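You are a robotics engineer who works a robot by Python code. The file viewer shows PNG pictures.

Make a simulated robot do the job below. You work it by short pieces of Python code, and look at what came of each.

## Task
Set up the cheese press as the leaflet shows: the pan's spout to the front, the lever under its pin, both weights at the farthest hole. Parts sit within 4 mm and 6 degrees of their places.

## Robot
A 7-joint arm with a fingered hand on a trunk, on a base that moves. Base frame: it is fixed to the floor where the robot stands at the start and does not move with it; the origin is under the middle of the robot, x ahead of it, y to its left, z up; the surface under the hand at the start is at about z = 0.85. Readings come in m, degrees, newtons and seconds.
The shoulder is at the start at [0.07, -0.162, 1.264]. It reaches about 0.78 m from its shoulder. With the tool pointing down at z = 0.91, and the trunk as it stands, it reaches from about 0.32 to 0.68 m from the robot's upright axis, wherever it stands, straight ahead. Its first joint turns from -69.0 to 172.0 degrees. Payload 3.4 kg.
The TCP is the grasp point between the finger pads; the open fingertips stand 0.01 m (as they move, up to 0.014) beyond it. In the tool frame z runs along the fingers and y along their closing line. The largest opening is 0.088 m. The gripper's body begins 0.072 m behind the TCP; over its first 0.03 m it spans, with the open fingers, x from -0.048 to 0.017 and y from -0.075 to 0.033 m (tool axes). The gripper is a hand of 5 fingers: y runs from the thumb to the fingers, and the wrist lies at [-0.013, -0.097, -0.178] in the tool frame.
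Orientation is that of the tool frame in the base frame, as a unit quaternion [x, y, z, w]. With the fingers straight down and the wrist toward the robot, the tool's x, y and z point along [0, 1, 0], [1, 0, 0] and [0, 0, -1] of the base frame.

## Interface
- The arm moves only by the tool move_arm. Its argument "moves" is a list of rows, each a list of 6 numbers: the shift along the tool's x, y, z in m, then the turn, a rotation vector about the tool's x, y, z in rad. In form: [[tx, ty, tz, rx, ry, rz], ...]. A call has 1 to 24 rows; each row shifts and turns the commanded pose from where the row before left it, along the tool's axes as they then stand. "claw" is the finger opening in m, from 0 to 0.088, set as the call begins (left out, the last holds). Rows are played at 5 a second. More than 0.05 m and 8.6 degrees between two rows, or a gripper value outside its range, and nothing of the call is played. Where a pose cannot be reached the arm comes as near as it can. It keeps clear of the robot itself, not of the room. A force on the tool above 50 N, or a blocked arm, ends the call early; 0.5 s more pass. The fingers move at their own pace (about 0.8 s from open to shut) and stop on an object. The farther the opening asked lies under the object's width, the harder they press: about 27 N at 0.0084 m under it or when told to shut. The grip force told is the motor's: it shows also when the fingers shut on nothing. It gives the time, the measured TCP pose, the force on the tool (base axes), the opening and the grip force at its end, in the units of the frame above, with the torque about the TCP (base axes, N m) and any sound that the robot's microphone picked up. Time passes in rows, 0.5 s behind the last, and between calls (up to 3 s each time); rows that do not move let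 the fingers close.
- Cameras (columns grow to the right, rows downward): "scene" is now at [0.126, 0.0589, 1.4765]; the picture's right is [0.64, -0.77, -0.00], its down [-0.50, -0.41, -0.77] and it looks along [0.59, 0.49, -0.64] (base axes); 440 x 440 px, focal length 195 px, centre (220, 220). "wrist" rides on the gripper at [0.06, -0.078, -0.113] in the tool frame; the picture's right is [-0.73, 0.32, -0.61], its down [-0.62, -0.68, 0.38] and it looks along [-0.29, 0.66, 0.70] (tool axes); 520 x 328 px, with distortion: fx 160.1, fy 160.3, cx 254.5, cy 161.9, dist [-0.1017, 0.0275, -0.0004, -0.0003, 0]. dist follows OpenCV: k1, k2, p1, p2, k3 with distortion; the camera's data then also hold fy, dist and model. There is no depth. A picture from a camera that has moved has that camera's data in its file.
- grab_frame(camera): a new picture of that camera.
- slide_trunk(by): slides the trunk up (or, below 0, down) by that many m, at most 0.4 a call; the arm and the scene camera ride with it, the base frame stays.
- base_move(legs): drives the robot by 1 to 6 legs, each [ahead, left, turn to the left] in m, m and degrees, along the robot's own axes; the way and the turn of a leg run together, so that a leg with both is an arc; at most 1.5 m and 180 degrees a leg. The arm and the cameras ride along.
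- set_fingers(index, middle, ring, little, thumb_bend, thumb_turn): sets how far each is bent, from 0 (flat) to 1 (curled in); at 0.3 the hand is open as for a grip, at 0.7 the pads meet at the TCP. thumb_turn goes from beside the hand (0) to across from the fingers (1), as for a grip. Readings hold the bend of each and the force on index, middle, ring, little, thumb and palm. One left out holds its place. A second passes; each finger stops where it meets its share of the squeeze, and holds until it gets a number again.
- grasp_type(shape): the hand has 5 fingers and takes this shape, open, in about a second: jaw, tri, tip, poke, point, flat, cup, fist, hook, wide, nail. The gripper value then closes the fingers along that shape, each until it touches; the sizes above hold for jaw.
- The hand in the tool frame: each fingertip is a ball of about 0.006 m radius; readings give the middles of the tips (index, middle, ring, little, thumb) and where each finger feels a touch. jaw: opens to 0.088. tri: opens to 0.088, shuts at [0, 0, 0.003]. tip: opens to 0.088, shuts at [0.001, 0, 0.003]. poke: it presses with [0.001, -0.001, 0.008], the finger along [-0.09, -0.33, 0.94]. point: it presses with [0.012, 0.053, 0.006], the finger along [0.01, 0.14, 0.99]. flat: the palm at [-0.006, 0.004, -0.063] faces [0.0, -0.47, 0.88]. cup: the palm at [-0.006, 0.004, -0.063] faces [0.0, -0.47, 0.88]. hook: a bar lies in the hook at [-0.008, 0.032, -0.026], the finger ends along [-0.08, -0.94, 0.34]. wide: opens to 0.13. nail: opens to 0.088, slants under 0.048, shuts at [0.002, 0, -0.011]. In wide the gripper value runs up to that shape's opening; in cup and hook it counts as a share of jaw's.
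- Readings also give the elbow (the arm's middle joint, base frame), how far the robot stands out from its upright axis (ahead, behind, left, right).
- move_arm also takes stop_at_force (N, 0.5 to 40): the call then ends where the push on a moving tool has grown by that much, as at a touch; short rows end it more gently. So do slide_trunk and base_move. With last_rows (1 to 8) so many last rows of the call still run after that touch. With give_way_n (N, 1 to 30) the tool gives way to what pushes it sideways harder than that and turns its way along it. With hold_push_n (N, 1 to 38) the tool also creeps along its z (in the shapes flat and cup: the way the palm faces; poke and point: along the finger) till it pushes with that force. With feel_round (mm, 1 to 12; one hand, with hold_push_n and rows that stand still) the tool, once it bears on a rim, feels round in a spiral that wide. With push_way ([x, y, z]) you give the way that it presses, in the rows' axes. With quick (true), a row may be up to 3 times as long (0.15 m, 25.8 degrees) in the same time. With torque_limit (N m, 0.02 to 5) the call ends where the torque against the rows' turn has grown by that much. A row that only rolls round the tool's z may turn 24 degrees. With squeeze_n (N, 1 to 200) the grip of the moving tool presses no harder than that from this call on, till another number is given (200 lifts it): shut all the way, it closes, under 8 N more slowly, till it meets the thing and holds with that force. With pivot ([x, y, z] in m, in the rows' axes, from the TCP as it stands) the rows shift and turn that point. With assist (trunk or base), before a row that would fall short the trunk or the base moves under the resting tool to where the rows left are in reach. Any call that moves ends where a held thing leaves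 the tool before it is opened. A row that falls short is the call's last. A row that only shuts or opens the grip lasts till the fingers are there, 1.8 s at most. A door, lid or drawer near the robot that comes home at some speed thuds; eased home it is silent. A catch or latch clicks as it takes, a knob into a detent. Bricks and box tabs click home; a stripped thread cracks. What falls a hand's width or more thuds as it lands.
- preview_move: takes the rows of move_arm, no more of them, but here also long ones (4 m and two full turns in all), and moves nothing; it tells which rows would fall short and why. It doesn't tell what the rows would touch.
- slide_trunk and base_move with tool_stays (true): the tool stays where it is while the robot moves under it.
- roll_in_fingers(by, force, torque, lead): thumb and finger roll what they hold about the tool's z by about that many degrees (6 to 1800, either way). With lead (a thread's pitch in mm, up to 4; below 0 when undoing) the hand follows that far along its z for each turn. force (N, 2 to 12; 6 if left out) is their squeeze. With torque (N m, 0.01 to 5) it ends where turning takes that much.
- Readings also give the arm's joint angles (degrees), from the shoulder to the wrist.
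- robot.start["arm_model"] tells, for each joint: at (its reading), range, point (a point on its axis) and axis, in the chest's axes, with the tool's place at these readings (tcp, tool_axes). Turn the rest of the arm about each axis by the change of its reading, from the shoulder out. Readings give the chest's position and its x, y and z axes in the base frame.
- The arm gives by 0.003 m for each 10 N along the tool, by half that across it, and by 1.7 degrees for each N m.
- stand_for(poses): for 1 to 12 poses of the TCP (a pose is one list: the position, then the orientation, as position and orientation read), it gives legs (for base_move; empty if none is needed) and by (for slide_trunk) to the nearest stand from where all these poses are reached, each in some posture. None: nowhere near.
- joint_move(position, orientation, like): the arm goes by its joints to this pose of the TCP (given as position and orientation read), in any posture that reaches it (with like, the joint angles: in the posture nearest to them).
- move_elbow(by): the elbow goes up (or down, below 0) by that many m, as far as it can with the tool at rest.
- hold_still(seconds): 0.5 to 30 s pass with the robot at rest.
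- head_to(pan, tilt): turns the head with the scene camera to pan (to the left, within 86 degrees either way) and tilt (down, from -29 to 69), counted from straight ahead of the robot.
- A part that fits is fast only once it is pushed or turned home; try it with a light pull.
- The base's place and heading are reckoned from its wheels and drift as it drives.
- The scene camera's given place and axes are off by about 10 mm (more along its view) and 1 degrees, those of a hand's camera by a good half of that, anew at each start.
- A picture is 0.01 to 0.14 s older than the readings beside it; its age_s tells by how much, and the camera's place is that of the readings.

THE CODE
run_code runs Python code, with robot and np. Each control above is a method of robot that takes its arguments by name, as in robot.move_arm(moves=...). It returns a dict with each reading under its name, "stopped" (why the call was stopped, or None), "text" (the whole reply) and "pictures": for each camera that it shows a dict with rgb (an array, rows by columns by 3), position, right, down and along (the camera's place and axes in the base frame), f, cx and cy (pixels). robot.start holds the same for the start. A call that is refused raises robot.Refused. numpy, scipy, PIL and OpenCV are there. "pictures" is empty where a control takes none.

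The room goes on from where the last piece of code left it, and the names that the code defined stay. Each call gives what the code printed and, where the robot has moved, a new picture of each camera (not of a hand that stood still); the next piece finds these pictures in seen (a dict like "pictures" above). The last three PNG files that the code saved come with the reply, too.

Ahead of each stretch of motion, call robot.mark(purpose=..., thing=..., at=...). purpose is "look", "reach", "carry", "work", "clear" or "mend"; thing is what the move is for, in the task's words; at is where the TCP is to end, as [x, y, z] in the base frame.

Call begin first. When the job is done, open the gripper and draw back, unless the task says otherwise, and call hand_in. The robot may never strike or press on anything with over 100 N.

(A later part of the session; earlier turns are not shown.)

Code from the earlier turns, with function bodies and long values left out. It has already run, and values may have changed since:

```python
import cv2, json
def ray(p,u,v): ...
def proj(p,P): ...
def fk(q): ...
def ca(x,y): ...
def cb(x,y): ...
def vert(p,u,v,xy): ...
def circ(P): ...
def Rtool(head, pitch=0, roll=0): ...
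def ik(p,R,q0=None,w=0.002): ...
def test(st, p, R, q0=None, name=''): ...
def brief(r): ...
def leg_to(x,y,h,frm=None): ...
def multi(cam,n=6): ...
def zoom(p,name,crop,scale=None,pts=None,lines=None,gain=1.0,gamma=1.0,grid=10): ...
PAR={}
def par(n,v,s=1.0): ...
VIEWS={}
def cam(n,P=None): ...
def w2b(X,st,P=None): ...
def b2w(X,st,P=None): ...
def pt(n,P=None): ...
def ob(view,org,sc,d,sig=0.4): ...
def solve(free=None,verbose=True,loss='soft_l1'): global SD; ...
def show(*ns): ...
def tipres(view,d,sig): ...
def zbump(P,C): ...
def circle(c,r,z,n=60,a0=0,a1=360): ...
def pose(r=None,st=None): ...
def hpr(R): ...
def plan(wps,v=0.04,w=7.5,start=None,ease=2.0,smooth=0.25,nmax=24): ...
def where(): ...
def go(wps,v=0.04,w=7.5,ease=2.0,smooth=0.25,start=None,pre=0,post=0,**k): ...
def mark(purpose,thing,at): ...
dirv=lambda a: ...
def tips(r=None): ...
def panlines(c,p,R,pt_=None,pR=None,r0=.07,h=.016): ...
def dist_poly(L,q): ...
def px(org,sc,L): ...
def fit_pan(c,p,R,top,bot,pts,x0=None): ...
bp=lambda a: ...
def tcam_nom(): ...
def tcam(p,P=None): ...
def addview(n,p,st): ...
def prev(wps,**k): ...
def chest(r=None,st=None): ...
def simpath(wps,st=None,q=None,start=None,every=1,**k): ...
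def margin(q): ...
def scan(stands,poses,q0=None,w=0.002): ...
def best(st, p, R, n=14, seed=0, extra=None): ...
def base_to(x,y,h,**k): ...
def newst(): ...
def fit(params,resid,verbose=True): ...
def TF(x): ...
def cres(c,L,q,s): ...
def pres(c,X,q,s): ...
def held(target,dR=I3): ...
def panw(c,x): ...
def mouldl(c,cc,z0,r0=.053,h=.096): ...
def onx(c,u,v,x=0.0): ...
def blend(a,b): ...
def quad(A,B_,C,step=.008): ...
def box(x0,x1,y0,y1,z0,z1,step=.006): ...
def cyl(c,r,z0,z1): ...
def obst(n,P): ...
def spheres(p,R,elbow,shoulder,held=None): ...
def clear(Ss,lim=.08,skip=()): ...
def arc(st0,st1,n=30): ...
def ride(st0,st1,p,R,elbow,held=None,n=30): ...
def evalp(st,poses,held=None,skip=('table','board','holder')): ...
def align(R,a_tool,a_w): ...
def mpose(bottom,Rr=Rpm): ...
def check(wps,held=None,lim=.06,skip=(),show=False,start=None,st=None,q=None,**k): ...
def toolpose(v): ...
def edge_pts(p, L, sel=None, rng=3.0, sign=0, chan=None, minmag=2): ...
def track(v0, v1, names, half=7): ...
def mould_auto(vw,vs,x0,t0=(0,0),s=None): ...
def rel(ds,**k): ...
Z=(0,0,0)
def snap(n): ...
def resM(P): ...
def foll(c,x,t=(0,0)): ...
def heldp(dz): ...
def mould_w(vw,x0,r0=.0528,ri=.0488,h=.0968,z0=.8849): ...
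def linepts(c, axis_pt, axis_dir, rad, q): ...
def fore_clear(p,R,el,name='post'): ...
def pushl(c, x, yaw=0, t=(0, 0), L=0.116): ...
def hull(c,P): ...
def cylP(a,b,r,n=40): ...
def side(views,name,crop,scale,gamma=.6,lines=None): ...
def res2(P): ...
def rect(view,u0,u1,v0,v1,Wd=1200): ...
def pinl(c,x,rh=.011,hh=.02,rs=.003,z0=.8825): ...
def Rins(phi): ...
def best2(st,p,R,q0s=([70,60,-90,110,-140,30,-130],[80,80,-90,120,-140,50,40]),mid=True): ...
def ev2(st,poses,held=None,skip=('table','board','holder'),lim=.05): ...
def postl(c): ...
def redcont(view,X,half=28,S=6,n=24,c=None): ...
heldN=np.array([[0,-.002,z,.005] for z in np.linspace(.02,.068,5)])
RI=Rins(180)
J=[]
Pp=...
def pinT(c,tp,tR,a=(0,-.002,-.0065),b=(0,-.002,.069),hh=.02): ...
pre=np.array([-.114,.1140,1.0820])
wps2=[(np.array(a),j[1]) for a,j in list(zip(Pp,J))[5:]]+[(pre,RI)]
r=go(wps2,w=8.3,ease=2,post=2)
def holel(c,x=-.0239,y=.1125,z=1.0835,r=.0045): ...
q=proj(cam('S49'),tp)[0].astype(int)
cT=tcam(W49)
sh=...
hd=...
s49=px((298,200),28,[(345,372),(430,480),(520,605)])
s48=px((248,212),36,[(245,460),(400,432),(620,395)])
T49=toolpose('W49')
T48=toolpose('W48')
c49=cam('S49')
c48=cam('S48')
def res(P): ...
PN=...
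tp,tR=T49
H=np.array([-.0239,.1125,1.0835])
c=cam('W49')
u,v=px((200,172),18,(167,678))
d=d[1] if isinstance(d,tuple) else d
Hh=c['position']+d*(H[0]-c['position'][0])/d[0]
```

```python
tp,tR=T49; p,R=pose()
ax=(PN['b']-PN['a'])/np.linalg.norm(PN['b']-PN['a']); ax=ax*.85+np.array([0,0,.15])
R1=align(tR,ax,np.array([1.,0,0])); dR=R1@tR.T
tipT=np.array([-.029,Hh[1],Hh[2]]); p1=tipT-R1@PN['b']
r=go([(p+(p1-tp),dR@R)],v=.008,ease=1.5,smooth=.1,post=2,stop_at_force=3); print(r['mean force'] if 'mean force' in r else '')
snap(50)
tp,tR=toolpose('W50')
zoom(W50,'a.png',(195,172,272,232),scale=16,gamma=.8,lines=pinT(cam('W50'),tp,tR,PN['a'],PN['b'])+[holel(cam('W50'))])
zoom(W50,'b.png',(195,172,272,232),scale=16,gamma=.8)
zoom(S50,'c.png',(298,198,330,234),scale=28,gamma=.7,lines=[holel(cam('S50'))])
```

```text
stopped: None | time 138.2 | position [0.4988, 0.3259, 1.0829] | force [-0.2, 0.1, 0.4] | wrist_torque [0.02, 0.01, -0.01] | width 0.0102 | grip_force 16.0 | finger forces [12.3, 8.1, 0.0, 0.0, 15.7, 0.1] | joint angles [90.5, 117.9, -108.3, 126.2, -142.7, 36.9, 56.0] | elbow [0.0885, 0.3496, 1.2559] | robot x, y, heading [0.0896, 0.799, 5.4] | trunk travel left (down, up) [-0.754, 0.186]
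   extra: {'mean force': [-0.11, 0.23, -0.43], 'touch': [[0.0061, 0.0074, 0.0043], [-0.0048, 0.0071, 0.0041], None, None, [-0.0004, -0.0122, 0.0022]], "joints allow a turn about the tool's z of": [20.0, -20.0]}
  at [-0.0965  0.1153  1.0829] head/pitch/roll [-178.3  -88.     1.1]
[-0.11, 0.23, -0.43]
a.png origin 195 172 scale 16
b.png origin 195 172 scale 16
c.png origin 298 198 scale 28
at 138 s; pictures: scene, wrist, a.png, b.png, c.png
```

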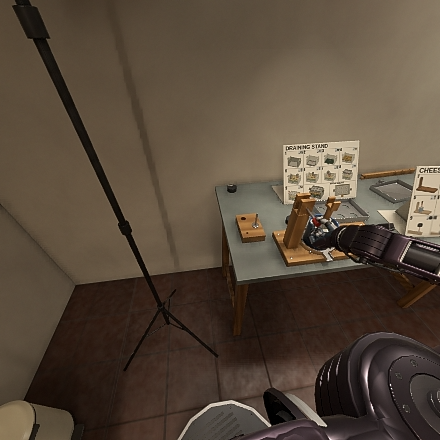

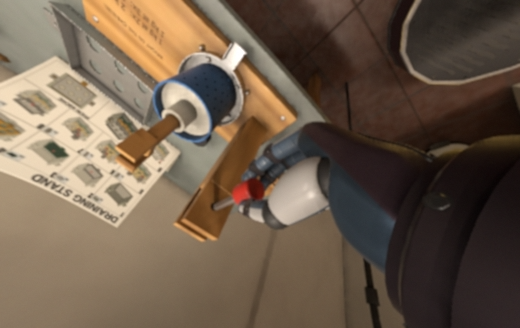

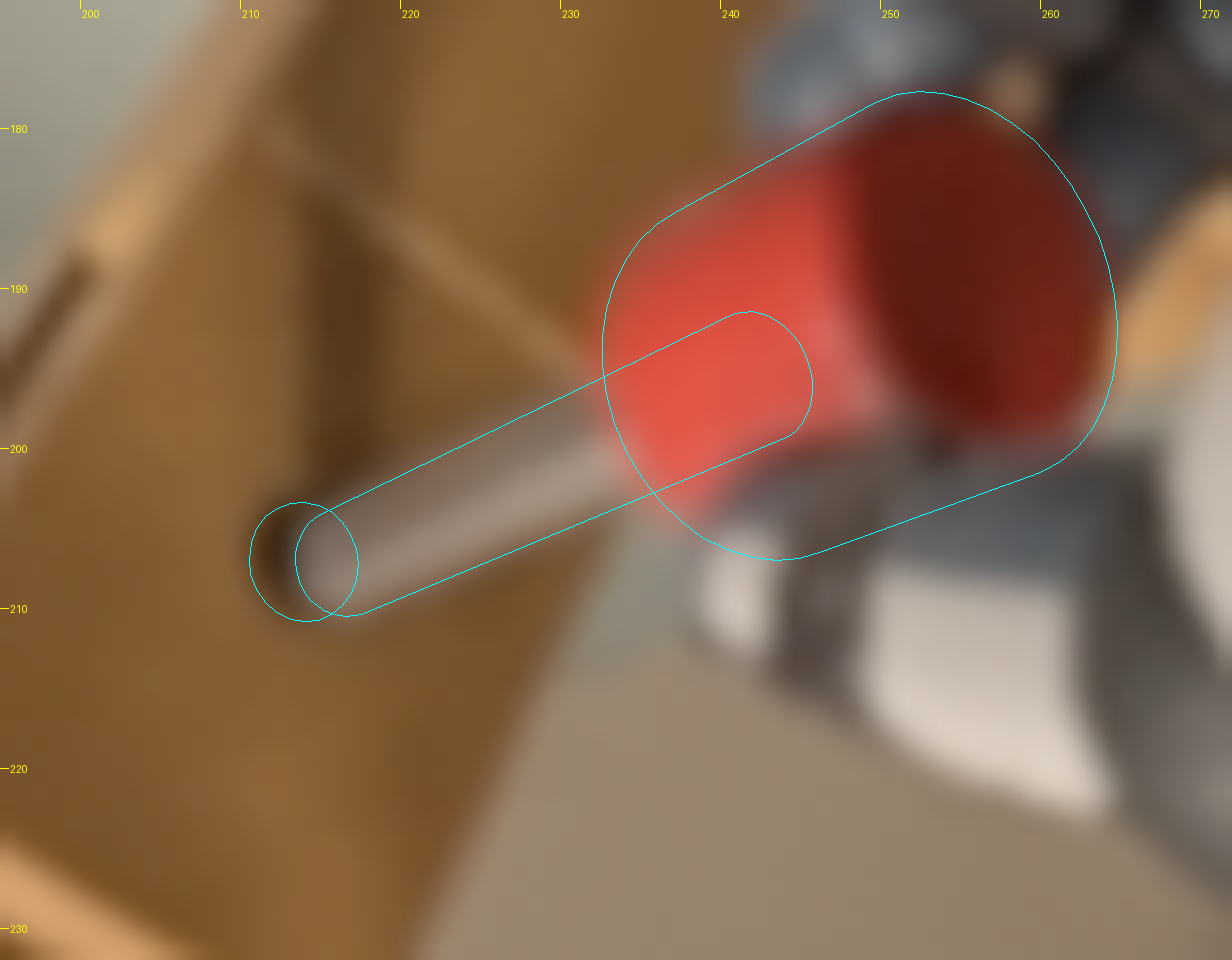

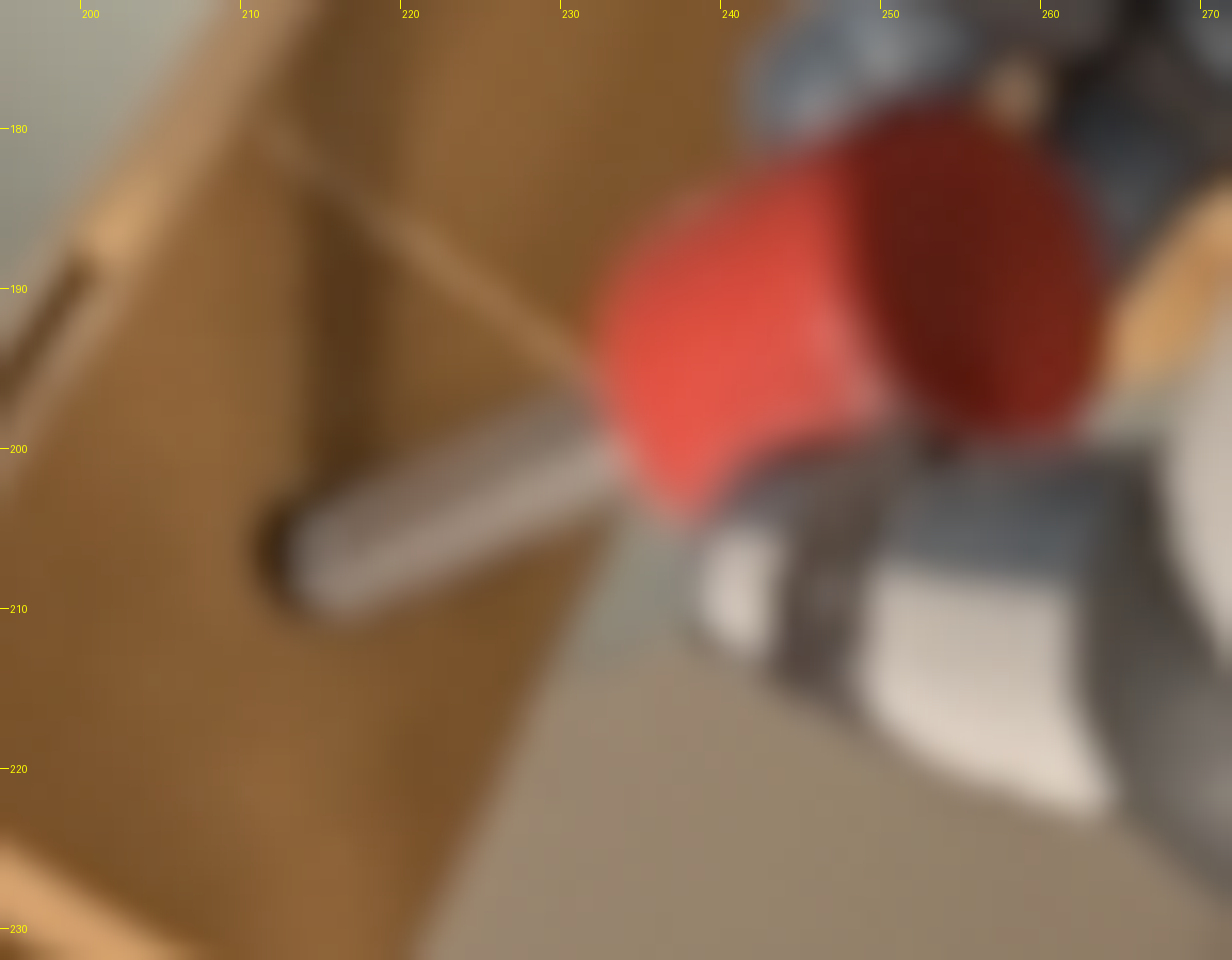

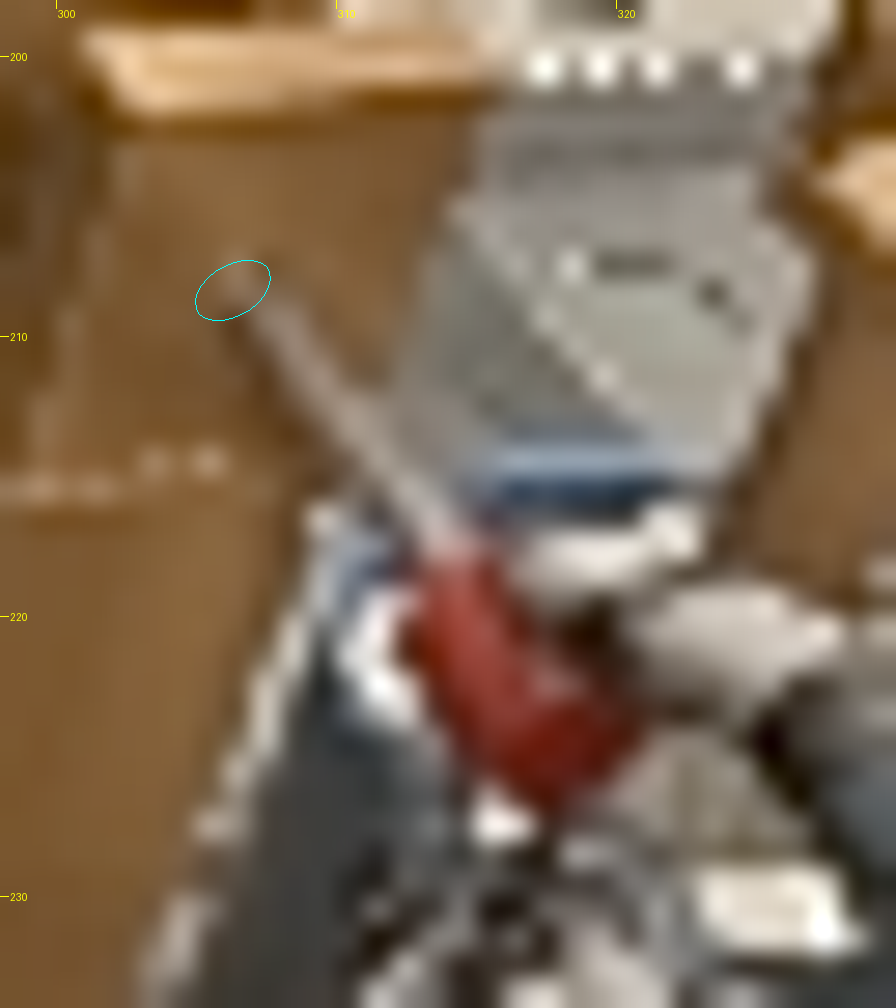

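```python
cT=tcam(W50); c=cam('W50'); tp,tR=toolpose('W50')
sh=px((195,172),16,[(290,560),(300,525),(330,500),(400,467),(500,415),(305,605),(340,625),(400,605),(500,560),(580,525)])
hl=px((195,172),16,[(252,550),(262,510),(290,490),(262,590),(290,615)])
def res(P):
    b=P['b']; a=PN['a']; u=(b-a)/np.linalg.norm(b-a); t=np.linspace(0,2*np.pi,41)
    return [dist_poly(hull(cT,cylP(a+u*.02,b,.004)),sh)/.35,dist_poly(proj(c,np.c_[np.full(41,-.0239),P['h'][0]+.0045*np.cos(t),P['h'][1]+.0045*np.sin(t)]),hl)/.35]
P=fit({'b':(PN['b'],[.0008,.0008,.0012]),'h':([.1124,1.0836],.0015)},res)
print('tip',tp+tR@P['b'],'axis',tR@(P['b']-PN['a'])/np.linalg.norm(P['b']-PN['a']),'hole',P['h'])
print(proj(cam('S50'),np.array([tp+tR@P['b'],tp+tR@PN['a']])), px((298,198),28,[(250,300),(330,415),(410,520)]))
```

```text
b [ 0.0022 -0.0048  0.0694] +- [0.0004 0.0004 0.001 ]
  h [0.1121 1.0829] +- [0.0003 0.0003]
  res [[0.5, -0.2, -1.3, -1.2, -1.8, -0.1, -1.1, -1.3, -0.7, -0.4], [0.6, -0.2, -0.8, -0.0, -0.8]]
tip [-0.0267  0.1139  1.0835] axis [ 1.     -0.0028  0.0092] hole [0.1121 1.0829]
[[306.304  208.9341]
 [317.7869 224.1297]] [[306.9286 208.7143]
 [309.7857 212.8214]
 [312.6429 216.5714]]
at 138 s; pictures: none, as the robot has not moved
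```

```python
mark("work","pin",(-.040,.114,1.083))
r=rel([(0,-.0013,-.0004),Z,(.002,0,0),(.002,0,0),(.003,0,0)]+[(.0045,0,0)]*12,stop_at_force=4); print(r['touch'])
snap(51)
tp,tR=toolpose('W51')
zoom(W51,'a.png',(170,140,290,260),scale=9,gamma=.8,lines=[holel(cam('W51'))])
zoom(S51,'c.png',(288,188,330,234),scale=22,gamma=.7)
```

```text
stopped: stopped in row 6: the force on the tool changed by as much as was asked; the commanded pose now lies on the row's line, as far along as the tool got | time 139.8 | position [0.4999, 0.3226, 1.0823] | force [-2.2, 0.6, -0.1] | wrist_torque [-0.02, 0.0, 0.0] | width 0.0105 | grip_force 17.8 | finger forces [13.4, 11.2, 0.1, 0.1, 18.4, 0.0] | joint angles [90.3, 117.6, -108.2, 125.4, -142.3, 36.4, 55.6] | elbow [0.0869, 0.3509, 1.2559] | robot x, y, heading [0.0896, 0.799, 5.4] | trunk travel left (down, up) [-0.752, 0.188]
   extra: {'touch': [[0.0042, 0.0078, 0.0042], [-0.0042, 0.0067, 0.004], None, None, [0.0015, -0.0124, 0.0024]], "joints allow a turn about the tool's z of": [20.0, -20.0], 'stopped in row 6': "the force on the tool changed by as much as was asked; the commanded pose now lies on the row's line, as far along as the tool got"}
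  at [-0.0945  0.1124  1.0823] head/pitch/roll [-179.7  -88.    -0.3]
[[0.0042, 0.0078, 0.0042], [-0.0042, 0.0067, 0.004], None, None, [0.0015, -0.0124, 0.0024]]
a.png origin 170 140 scale 9
c.png origin 288 188 scale 22
at 140 s; pictures: scene, wrist, a.png, c.png
```

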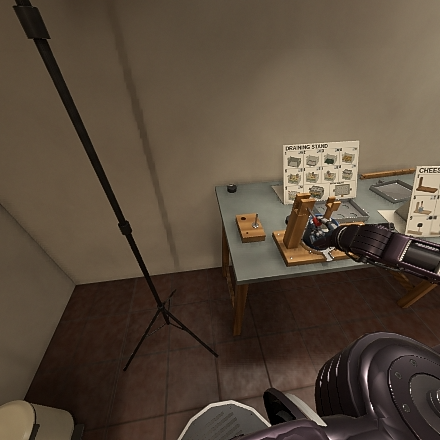

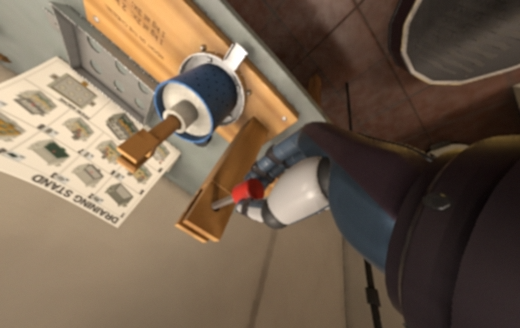

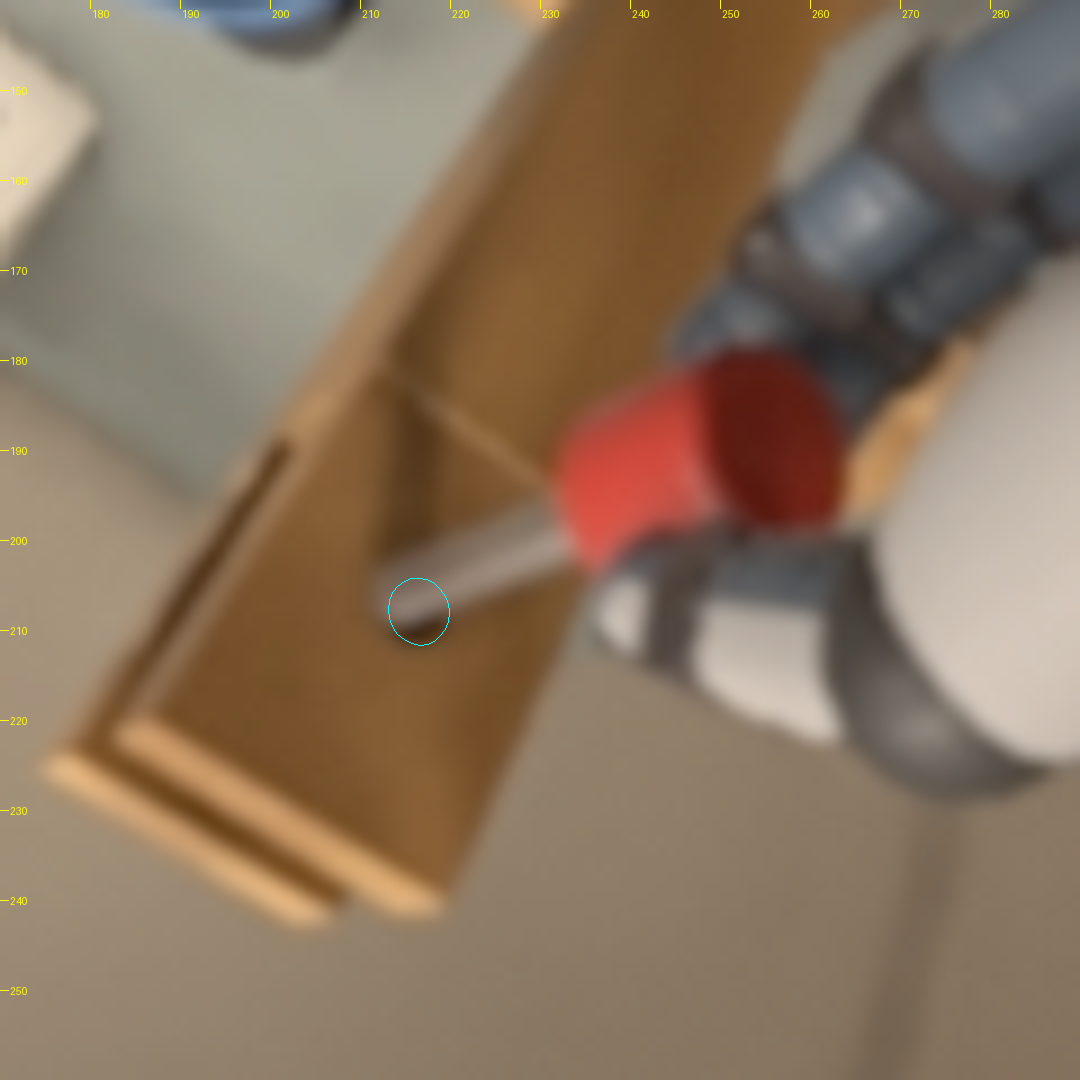

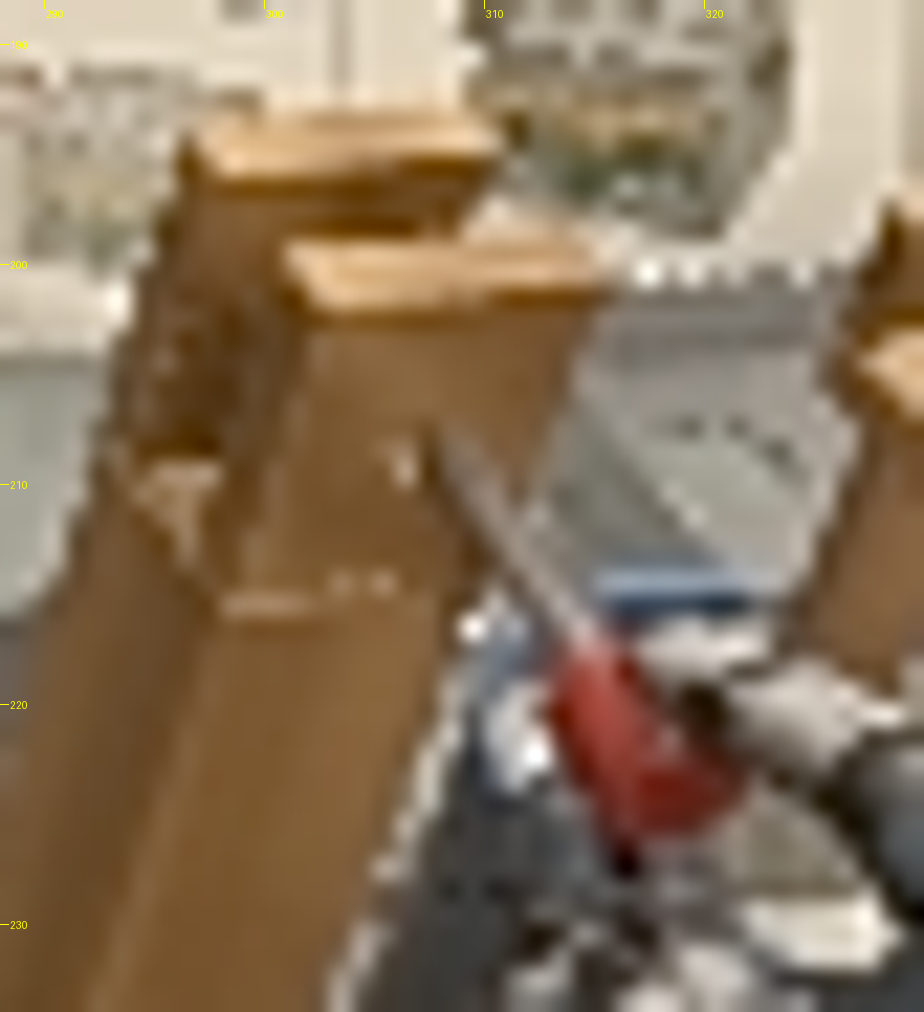

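```python
zoom(W51,'a.png',(203,190,238,218),scale=32,gamma=.8)
zoom(W50,'b.png',(203,190,238,218),scale=32,gamma=.8)
for v in ('W49','W50','W51'): print(v,toolpose(v)[0],toolpose(v)[1][:,2])
print(r['text'])
```

```text
a.png origin 203 190 scale 32
b.png origin 203 190 scale 32
W49 [-0.1174  0.1138  1.0802] [1.     0.0004 0.0037]
W50 [-0.0962  0.1154  1.0813] [ 0.9992  0.0108 -0.0376]
W51 [-0.0958  0.1122  1.0819] [ 0.9993  0.0101 -0.0348]
time: 139.8
position: [0.4999, 0.3226, 1.0823]
orientation: [-0.435, 0.573, -0.553, 0.42]
force: [-2.2, 0.6, -0.1]
wrist_torque: [-0.02, 0.0, 0.0]
width: 0.0105
grip_force: 17.8
shape: tri
bend: [0.65, 0.67, 1.0, 1.0, 0.61, 1.0]
finger forces: [13.4, 11.2, 0.1, 0.1, 18.4, 0.0]
fingertips: [[0.0057, 0.0103, 0.0044], [-0.007, 0.0089, 0.0029], [-0.0216, -0.0042, -0.0546], [-0.0311, -0.0048, -0.0593], [0.0016, -0.0162, 0.0008]]
touch: [[0.0042, 0.0078, 0.0042], [-0.0042, 0.0067, 0.004], -, -, [0.0015, -0.0124, 0.0024]]
joint angles: [90.3, 117.6, -108.2, 125.4, -142.3, 36.4, 55.6]
elbow: [0.0869, 0.3509, 1.2559]
joints allow a turn about the tool's z of: [20.0, -20.0]
trunk travel left (down, up): [-0.752, 0.188]
robot x, y, heading: [0.0896, 0.799, 5.4]
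stands out: [0.376, 0.261, 0.261, 0.539]
chest position: [0.091, 0.7965, 1.2653]
chest axes: [[0.9954, 0.0958, 0.0011], [-0.0958, 0.9954, 0.0023], [-0.0009, -0.0024, 1.0]]
head pan, tilt: [-30.1, 41.9]
stopped in row 6: the force on the tool changed by as much as was asked; the commanded pose now lies on the row's line, as far along as the tool got
at 140 s; pictures: a.png, b.png
```

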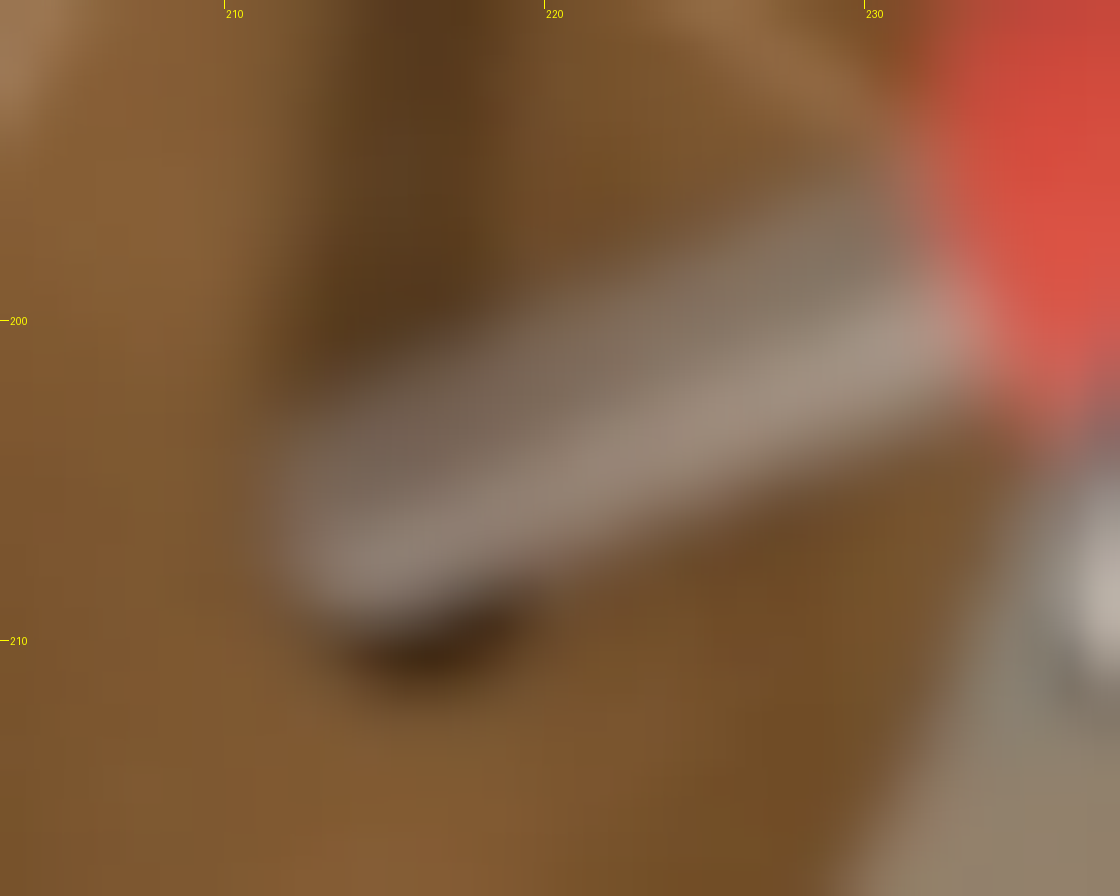

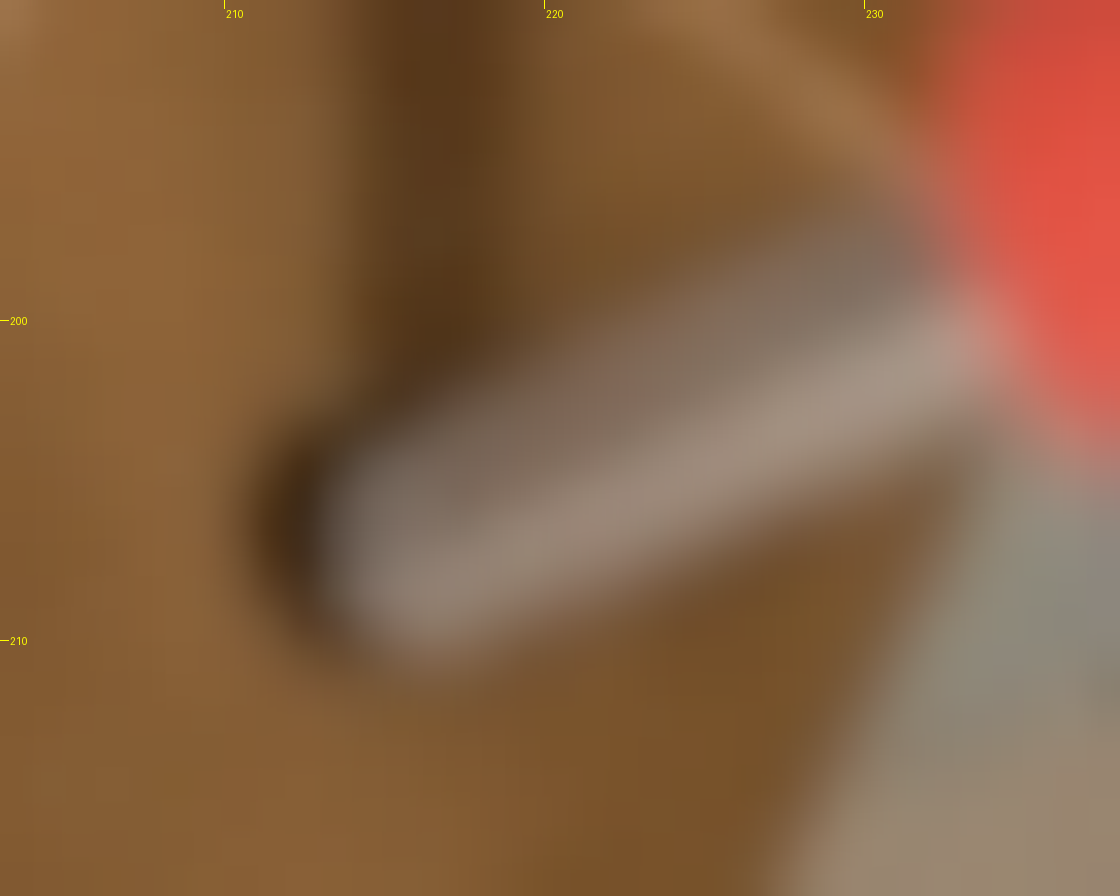

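```python
def onface(c,q,x=-.0239):
    d=ray(c,*q); d=d[1] if isinstance(d,tuple) else d; return c['position']+d*(x-c['position'][0])/d[0]
c=cam('W51'); t=onface(c,px((203,190),32,(375,520))); h=onface(c,px((203,190),32,(425,580))); print(t,h,h-t)
tp,tR=toolpose('W51'); print('tip in tool',tR.T@(t-tp))
mark("mend","pin",(-.040,.115,1.083))
d=h-t
r=rel([(-.002,0,0),(0,d[1]*.8,d[2]*.8),Z,Z])
snap(52)
zoom(W52,'a.png',(203,190,238,218),scale=32,gamma=.8)
zoom(S52,'c.png',(298,198,330,234),scale=28,gamma=.7,lines=[holel(cam('S52'))])
```

```text
[-0.0239  0.1094  1.0831] [-0.0239  0.1123  1.0839] [0.     0.0029 0.0008]
tip in tool [ 0.0035 -0.0037  0.0718]
stopped: None | time 140.8 | position [0.5007, 0.3256, 1.0833] | force [0.4, -0.4, 0.3] | wrist_torque [0.02, -0.01, 0.0] | width 0.0113 | grip_force 12.4 | finger forces [9.3, 5.7, 0.1, 0.0, 12.9, 0.1] | joint angles [90.5, 117.7, -108.2, 126.1, -142.7, 36.9, 56.0] | elbow [0.0869, 0.3509, 1.2559] | robot x, y, heading [0.0897, 0.799, 5.4] | trunk travel left (down, up) [-0.752, 0.188]
   extra: {'mean force': [-0.45, 0.26, -0.13], 'touch': [[0.0056, 0.0082, 0.0034], [-0.0051, 0.0067, 0.0026], None, None, [-0.0002, -0.0121, 0.002]], "joints allow a turn about the tool's z of": [20.0, -20.0]}
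  at [-0.0946  0.1155  1.0833] head/pitch/roll [-178.4  -88.     1.2]
a.png origin 203 190 scale 32
c.png origin 298 198 scale 28
at 141 s; pictures: scene, wrist, a.png, c.png
```

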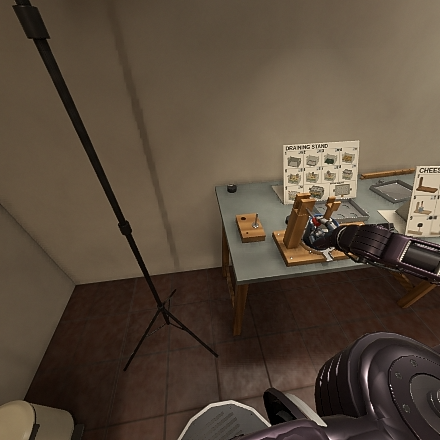

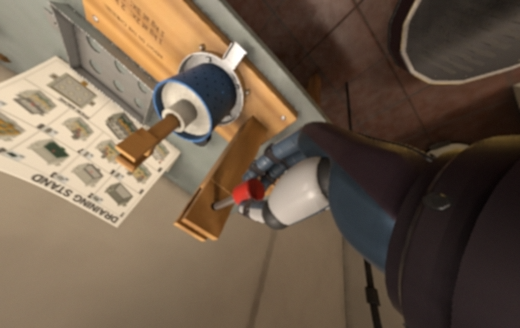

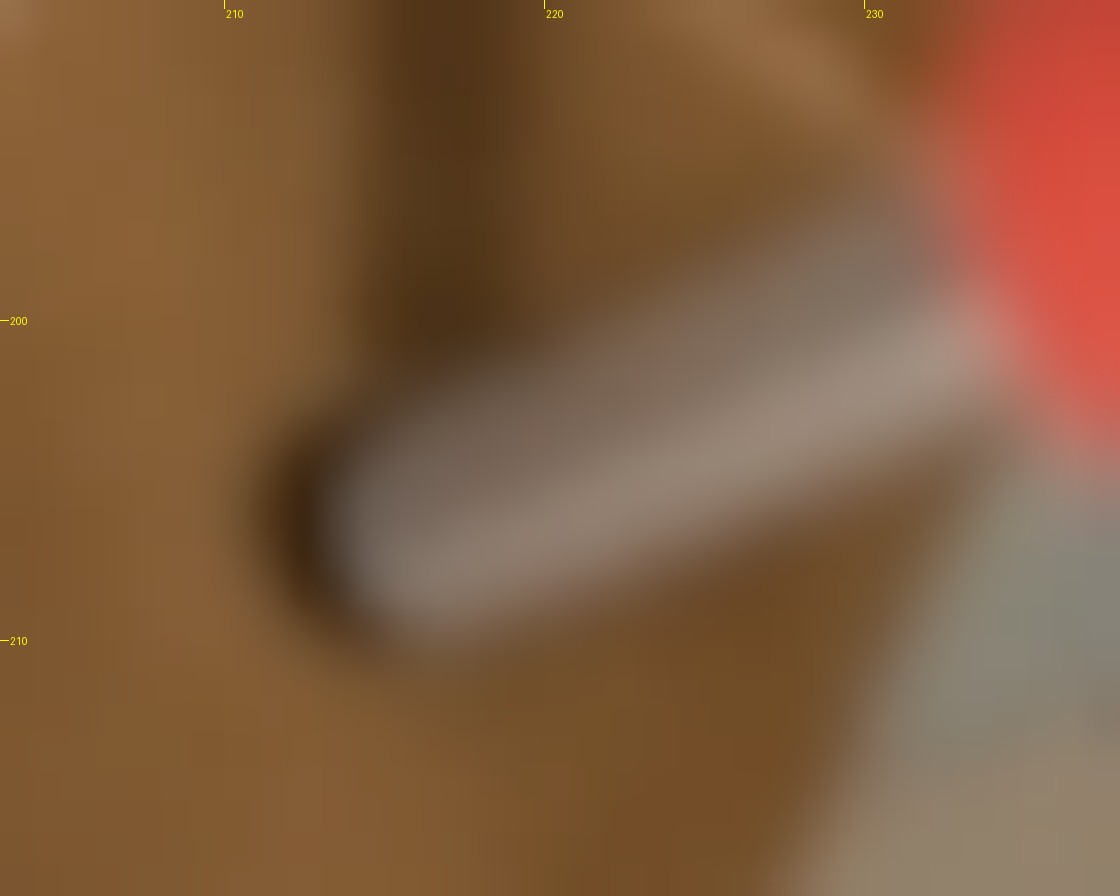

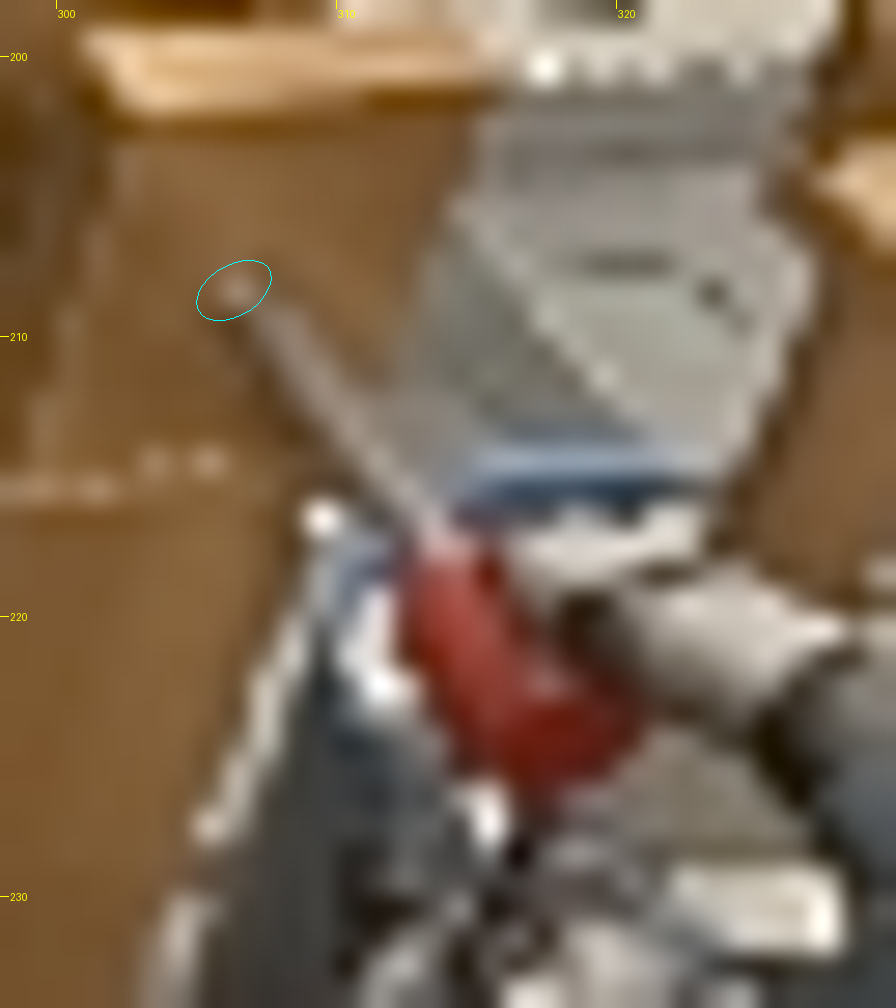

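```python
def tipfit(v,gap=.001):
    # direct picture fit: wood face, dark hole, grey shaft (colour unmixing), blur
    Wv=VIEWS[v][0]; x0,y0,x1,y1=207,199,226,214; im=Wv['rgb'][y0:y1,x0:x1].astype(float)
    return im,(x0,y0)
im,o=tipfit('W52'); np.set_printoptions(linewidth=220)
print('B'); print(im[...,2].astype(int)); print('R'); print(im[...,0].astype(int))
c=cam('W52'); t=onface(c,px((203,190),32,(437,535)),-.025); h=onface(c,px((203,190),32,(368,528))); print(t,h,h-t,toolpose('W52')[0])
im=W49['rgb'][204:216,203:216].astype(int); print(im[...,0])
```

```text
B
[[37 37 36 35 35 34 28 18 13 13 13 15 22 27 33 39 47 55 61]
 [36 36 36 36 35 34 29 19 14 14 16 20 27 36 46 53 59 65 69]
 [37 37 36 35 36 34 31 24 20 22 28 35 41 50 57 62 66 70 74]
 [38 37 37 36 34 31 26 24 29 37 44 51 56 60 64 67 72 77 83]
 [38 38 38 36 29 20 20 30 43 52 58 61 64 67 70 75 82 88 94]
 [37 38 38 33 21 12 23 44 57 63 65 66 70 75 81 87 92 96 96]
 [36 38 37 30 16 10 32 56 65 68 71 75 80 86 91 93 93 90 85]
 [36 37 37 30 16 10 35 61 71 76 82 87 89 91 91 86 80 73 64]
 [36 38 38 33 20 10 31 63 78 85 88 88 86 82 77 68 58 49 40]
 [36 37 38 36 27 14 23 52 73 81 80 75 69 62 54 46 38 31 27]
 [35 37 38 37 33 24 21 34 51 61 60 54 47 41 35 31 29 26 24]
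 [35 35 36 36 36 33 29 30 37 42 41 36 32 30 29 28 26 25 24]
 [34 34 34 35 35 35 34 33 34 34 32 29 28 28 28 28 27 26 25]
 [33 34 33 34 35 34 34 34 34 32 30 29 28 28 27 27 26 26 25]
 [33 33 33 34 34 35 35 34 34 32 31 30 29 28 27 27 26 25 25]]
R
[[118 117 115 113 110 104  91  72  60  56  57  61  72  80  86  91  97 101 104]
 [116 116 115 113 109 103  91  72  60  55  56  62  71  82  91  97 103 105 108]
 [116 116 114 111 107 100  88  73  62  60  65  72  80  89  97 102 106 108 111]
 [117 116 114 109 101  89  76  66  66  71  78  85  91  97 101 104 109 114 119]
 [116 116 114 105  89  69  59  64  75  84  90  94  99 102 106 111 118 124 130]
 [114 114 110  98  73  51  54  72  86  92  96  99 104 109 116 122 128 131 132]
 [113 114 108  91  64  44  58  81  92  97 102 107 113 120 126 128 129 128 124]
 [112 113 108  91  63  42  60  86  98 104 112 119 123 125 127 123 120 115 108]
 [113 114 111  97  70  46  58  87 105 114 119 121 122 120 117 112 104  98  92]
 [112 114 113 104  84  58  56  81 103 113 115 114 111 107 102  97  92  88  86]
 [111 114 114 109  97  79  67  74  91 101 104 101  97  95  92  91  90  88  88]
 [110 112 112 111 106  97  88  84  89  94  94  92  91  92  92  94  92  91  91]
 [109 110 110 111 110 108 102  99  97  96  94  93  93  94  95  96  94  93  92]
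 [108 109 109 110 111 110 108 106 103 100  97  96  96  96  97  96  95  94  93]
 [108 108 108 109 111 111 110 108 106 103 101  99  98  98  97  96  95  95  94]]
[-0.025   0.1136  1.0837] [-0.0239  0.1114  1.0846] [ 0.0011 -0.0022  0.0008] [-0.0944  0.1148  1.0825]
[[118 118 118 117 113 110 108 106 103  99  98 102 106]
 [118 118 117 114 107 102 103 106 105 100 100 107 111]
 [118 118 115 106  93  85  88  96 100  98 100 107 113]
 [117 117 109  90  71  63  64  73  84  93 100 109 118]
 [117 115 103  74  50  45  46  51  69  87 100 113 123]
 [117 115 101  68  38  33  36  40  54  76  95 110 120]
 [117 117 104  72  40  30  30  34  48  71  91 102 109]
 [118 118 109  85  57  41  37  42  57  79  94 100 101]
 [118 118 114 101  83  67  61  65  78  92 100 101 101]
 [116 117 116 112 103  93  89  90  96 102 103 103 102]
 [115 116 117 117 114 111 107 107 107 106 106 104 103]
 [114 115 116 117 118 116 114 112 109 108 106 104 102]]
at 141 s; pictures: none, as the robot has not moved
```

```python
r=rel([(0,-.0019,.0004),Z,Z])
snap(53)
zoom(W53,'a.png',(203,190,238,218),scale=32,gamma=.8)
im,o=tipfit('W53'); print(im[...,2].astype(int)); print(im[...,0].astype(int))
def shift(A,B,box):
    x0,y0,x1,y1=box; a=cv2.cvtColor(A['rgb'],cv2.COLOR_RGB2GRAY).astype(np.float32); b=cv2.cvtColor(B['rgb'],cv2.COLOR_RGB2GRAY).astype(np.float32)
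    M=np.array([[1,0,x0],[0,1,y0]],np.float32); cc,M=cv2.findTransformECC(a[y0:y1,x0:x1],b,M,cv2.MOTION_TRANSLATION,(3,100,1e-6),None,1); return np.round(M[:,2]-[x0,y0],2),round(cc,3)
for a,b in (('W50','W51'),('W50','W52'),('W52','W53')): print(a,b,shift(VIEWS[a][0],VIEWS[b][0],(170,214,228,248)))
```

```text
stopped: None | time 141.5 | position [0.4994, 0.3235, 1.0837] | force [0.9, -0.2, 0.5] | wrist_torque [0.01, -0.04, -0.04] | width 0.0114 | grip_force 12.5 | finger forces [9.4, 5.8, 0.0, 0.0, 12.8, 0.1] | joint angles [90.1, 118.0, -107.8, 125.8, -142.1, 36.5, 55.4] | elbow [0.0869, 0.3481, 1.2546] | robot x, y, heading [0.0896, 0.799, 5.4] | trunk travel left (down, up) [-0.752, 0.188]
   extra: {'mean force': [0.06, 0.06, -0.56], 'touch': [[0.0061, 0.0079, 0.0043], [-0.005, 0.0075, 0.0036], None, None, [-0.0001, -0.0115, 0.0023]], "joints allow a turn about the tool's z of": [20.0, -20.0]}
  at [-0.0953  0.1131  1.0837] head/pitch/roll [-178.3  -88.     1.1]
a.png origin 203 190 scale 32
[[35 36 35 34 34 34 29 20 14 14 15 20 27 33 39 47 54 61 67]
 [35 36 35 34 34 33 28 18 14 15 18 26 35 44 51 59 66 71 76]
 [34 35 35 35 33 33 29 21 18 24 32 41 49 56 61 67 72 76 81]
 [35 36 35 34 34 33 31 29 33 41 50 56 61 64 68 72 78 83 89]
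 [34 36 35 34 33 34 36 42 50 57 61 65 67 70 73 79 87 93 97]
 [34 36 35 34 34 35 41 54 63 67 69 71 75 79 83 89 94 97 96]
 [33 34 34 34 35 36 45 60 68 72 75 80 85 89 92 93 92 89 83]
 [33 34 34 34 34 38 49 67 75 80 86 90 91 91 89 84 78 70 61]
 [34 35 34 34 35 37 51 72 85 90 92 90 87 82 74 65 54 45 38]
 [33 34 35 34 34 34 41 63 80 84 82 76 69 61 52 43 35 30 28]
 [33 34 34 34 34 32 32 41 53 57 53 49 46 41 35 31 29 27 26]
 [33 33 34 33 33 33 32 31 33 33 31 30 31 31 29 28 28 27 26]
 [32 33 33 32 33 33 34 33 31 30 30 30 30 28 28 28 28 27 26]
 [32 32 33 32 32 33 34 34 34 33 32 31 30 29 29 29 28 27 27]
 [32 32 33 32 32 32 34 34 34 34 33 32 31 30 29 29 28 27 26]]
[[113 114 113 109 107 102  90  73  62  58  60  67  78  85  91  96 100 104 108]
 [112 113 111 108 106 101  89  71  59  57  60  68  80  90  96 102 106 109 112]
 [110 111 111 108 104  99  88  72  61  63  69  79  89  96 101 105 109 112 116]
 [110 111 110 107 103  98  88  76  73  77  85  91  97 101 104 108 113 118 124]
 [109 110 109 106 102  96  88  85  86  91  95  99 102 105 109 114 122 127 131]
 [107 109 108 105 100  92  88  92  96  98 101 104 109 114 119 123 129 132 132]
 [107 107 107 104  98  90  87  94  99 102 107 112 118 124 127 129 129 126 122]
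 [106 107 106 103  97  90  89  98 104 109 117 122 125 127 126 123 119 113 105]
 [107 108 107 103  98  89  90 103 113 119 122 123 122 120 115 110 102  96  91]
 [106 108 108 104  99  89  84  96 109 114 113 111 108 106 101  96  92  89  88]
 [106 107 108 106 102  94  83  82  88  91  89  90  94  94  92  92  92  92  90]
 [106 106 107 106 104 100  92  83  79  77  77  80  87  92  93  94  95  94  93]
 [104 106 106 105 105 104 102  96  90  88  88  90  93  94  97  97  97  96  94]
 [105 105 105 105 105 106 106 104 102  99  99  98  99  98  99  99  98  97  95]
 [105 105 106 105 106 106 108 107 106 105 104 103 101 100 100 100  98  96  94]]
W50 W51 (array([1.68, 1.21]), 0.998)
W50 W52 (array([ 0.31, -0.16]), 0.998)
W52 W53 (array([1.65, 0.45]), 0.997)
at 142 s; pictures: scene, wrist, a.png
```

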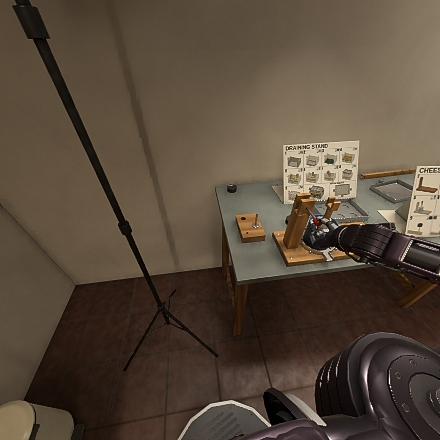

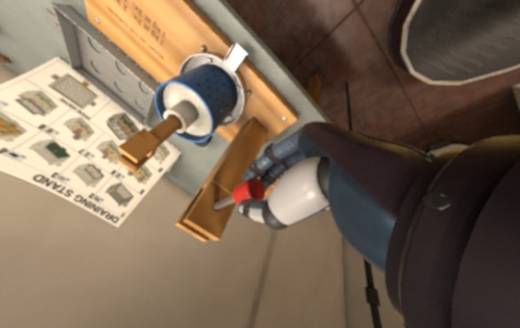

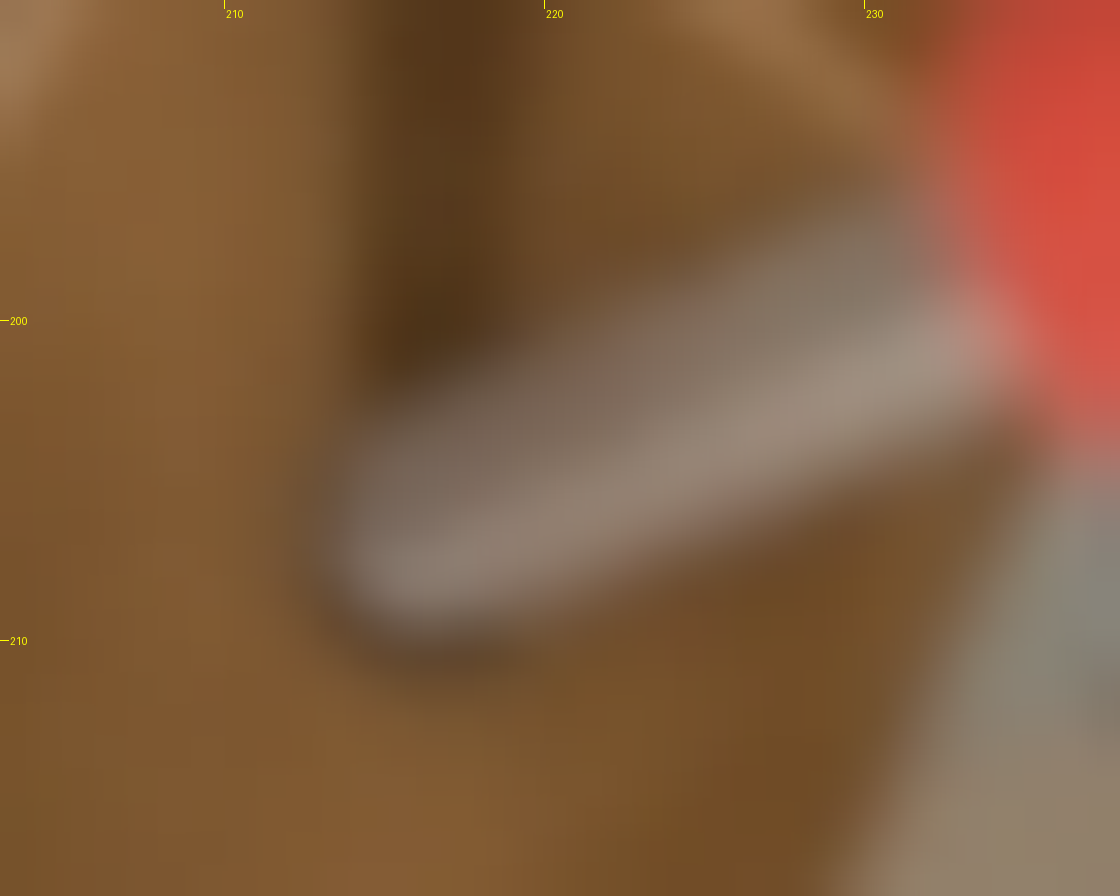

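```python
mark("work","pin",(-.040,.113,1.084))
r=rel([(.001,.0003,.0002),(.001,0,0),(.0015,0,0),(.002,0,0),(.003,0,0)]+[(.004,0,0)]*13,stop_at_force=3.5); print(r['touch'])
snap(54)
zoom(W54,'a.png',(170,140,290,260),scale=9,gamma=.8,lines=[holel(cam('W54'))])
zoom(S54,'c.png',(288,188,330,234),scale=22,gamma=.7)
```

```text
stopped: stopped in row 18: the force on the tool changed by as much as was asked; the commanded pose now lies on the row's line, as far along as the tool got | time 145.9 | position [0.5535, 0.308, 1.0813] | force [-0.4, 1.3, 0.3] | wrist_torque [0.02, -0.03, 0.0] | width 0.0114 | grip_force 15.5 | finger forces [10.7, 6.8, 0.1, 0.0, 14.5, 0.0] | joint angles [90.3, 107.6, -106.9, 115.1, -138.9, 35.4, 55.4] | elbow [0.1399, 0.3382, 1.2596] | robot x, y, heading [0.0896, 0.799, 5.4] | trunk travel left (down, up) [-0.752, 0.188]
   extra: {'touch': [[0.006, 0.0076, 0.0033], [-0.0049, 0.007, 0.004], None, None, [0.0009, -0.0127, 0.0032]], "joints allow a turn about the tool's z of": [20.0, -30.0], 'stopped in row 18': "the force on the tool changed by as much as was asked; the commanded pose now lies on the row's line, as far along as the tool got"}
  at [-0.039   0.1134  1.0813] head/pitch/roll [-178.4  -88.     1.2]
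[[0.006, 0.0076, 0.0033], [-0.0049, 0.007, 0.004], None, None, [0.0009, -0.0127, 0.0032]]
a.png origin 170 140 scale 9
c.png origin 288 188 scale 22
at 146 s; pictures: scene, wrist, a.png, c.png
```

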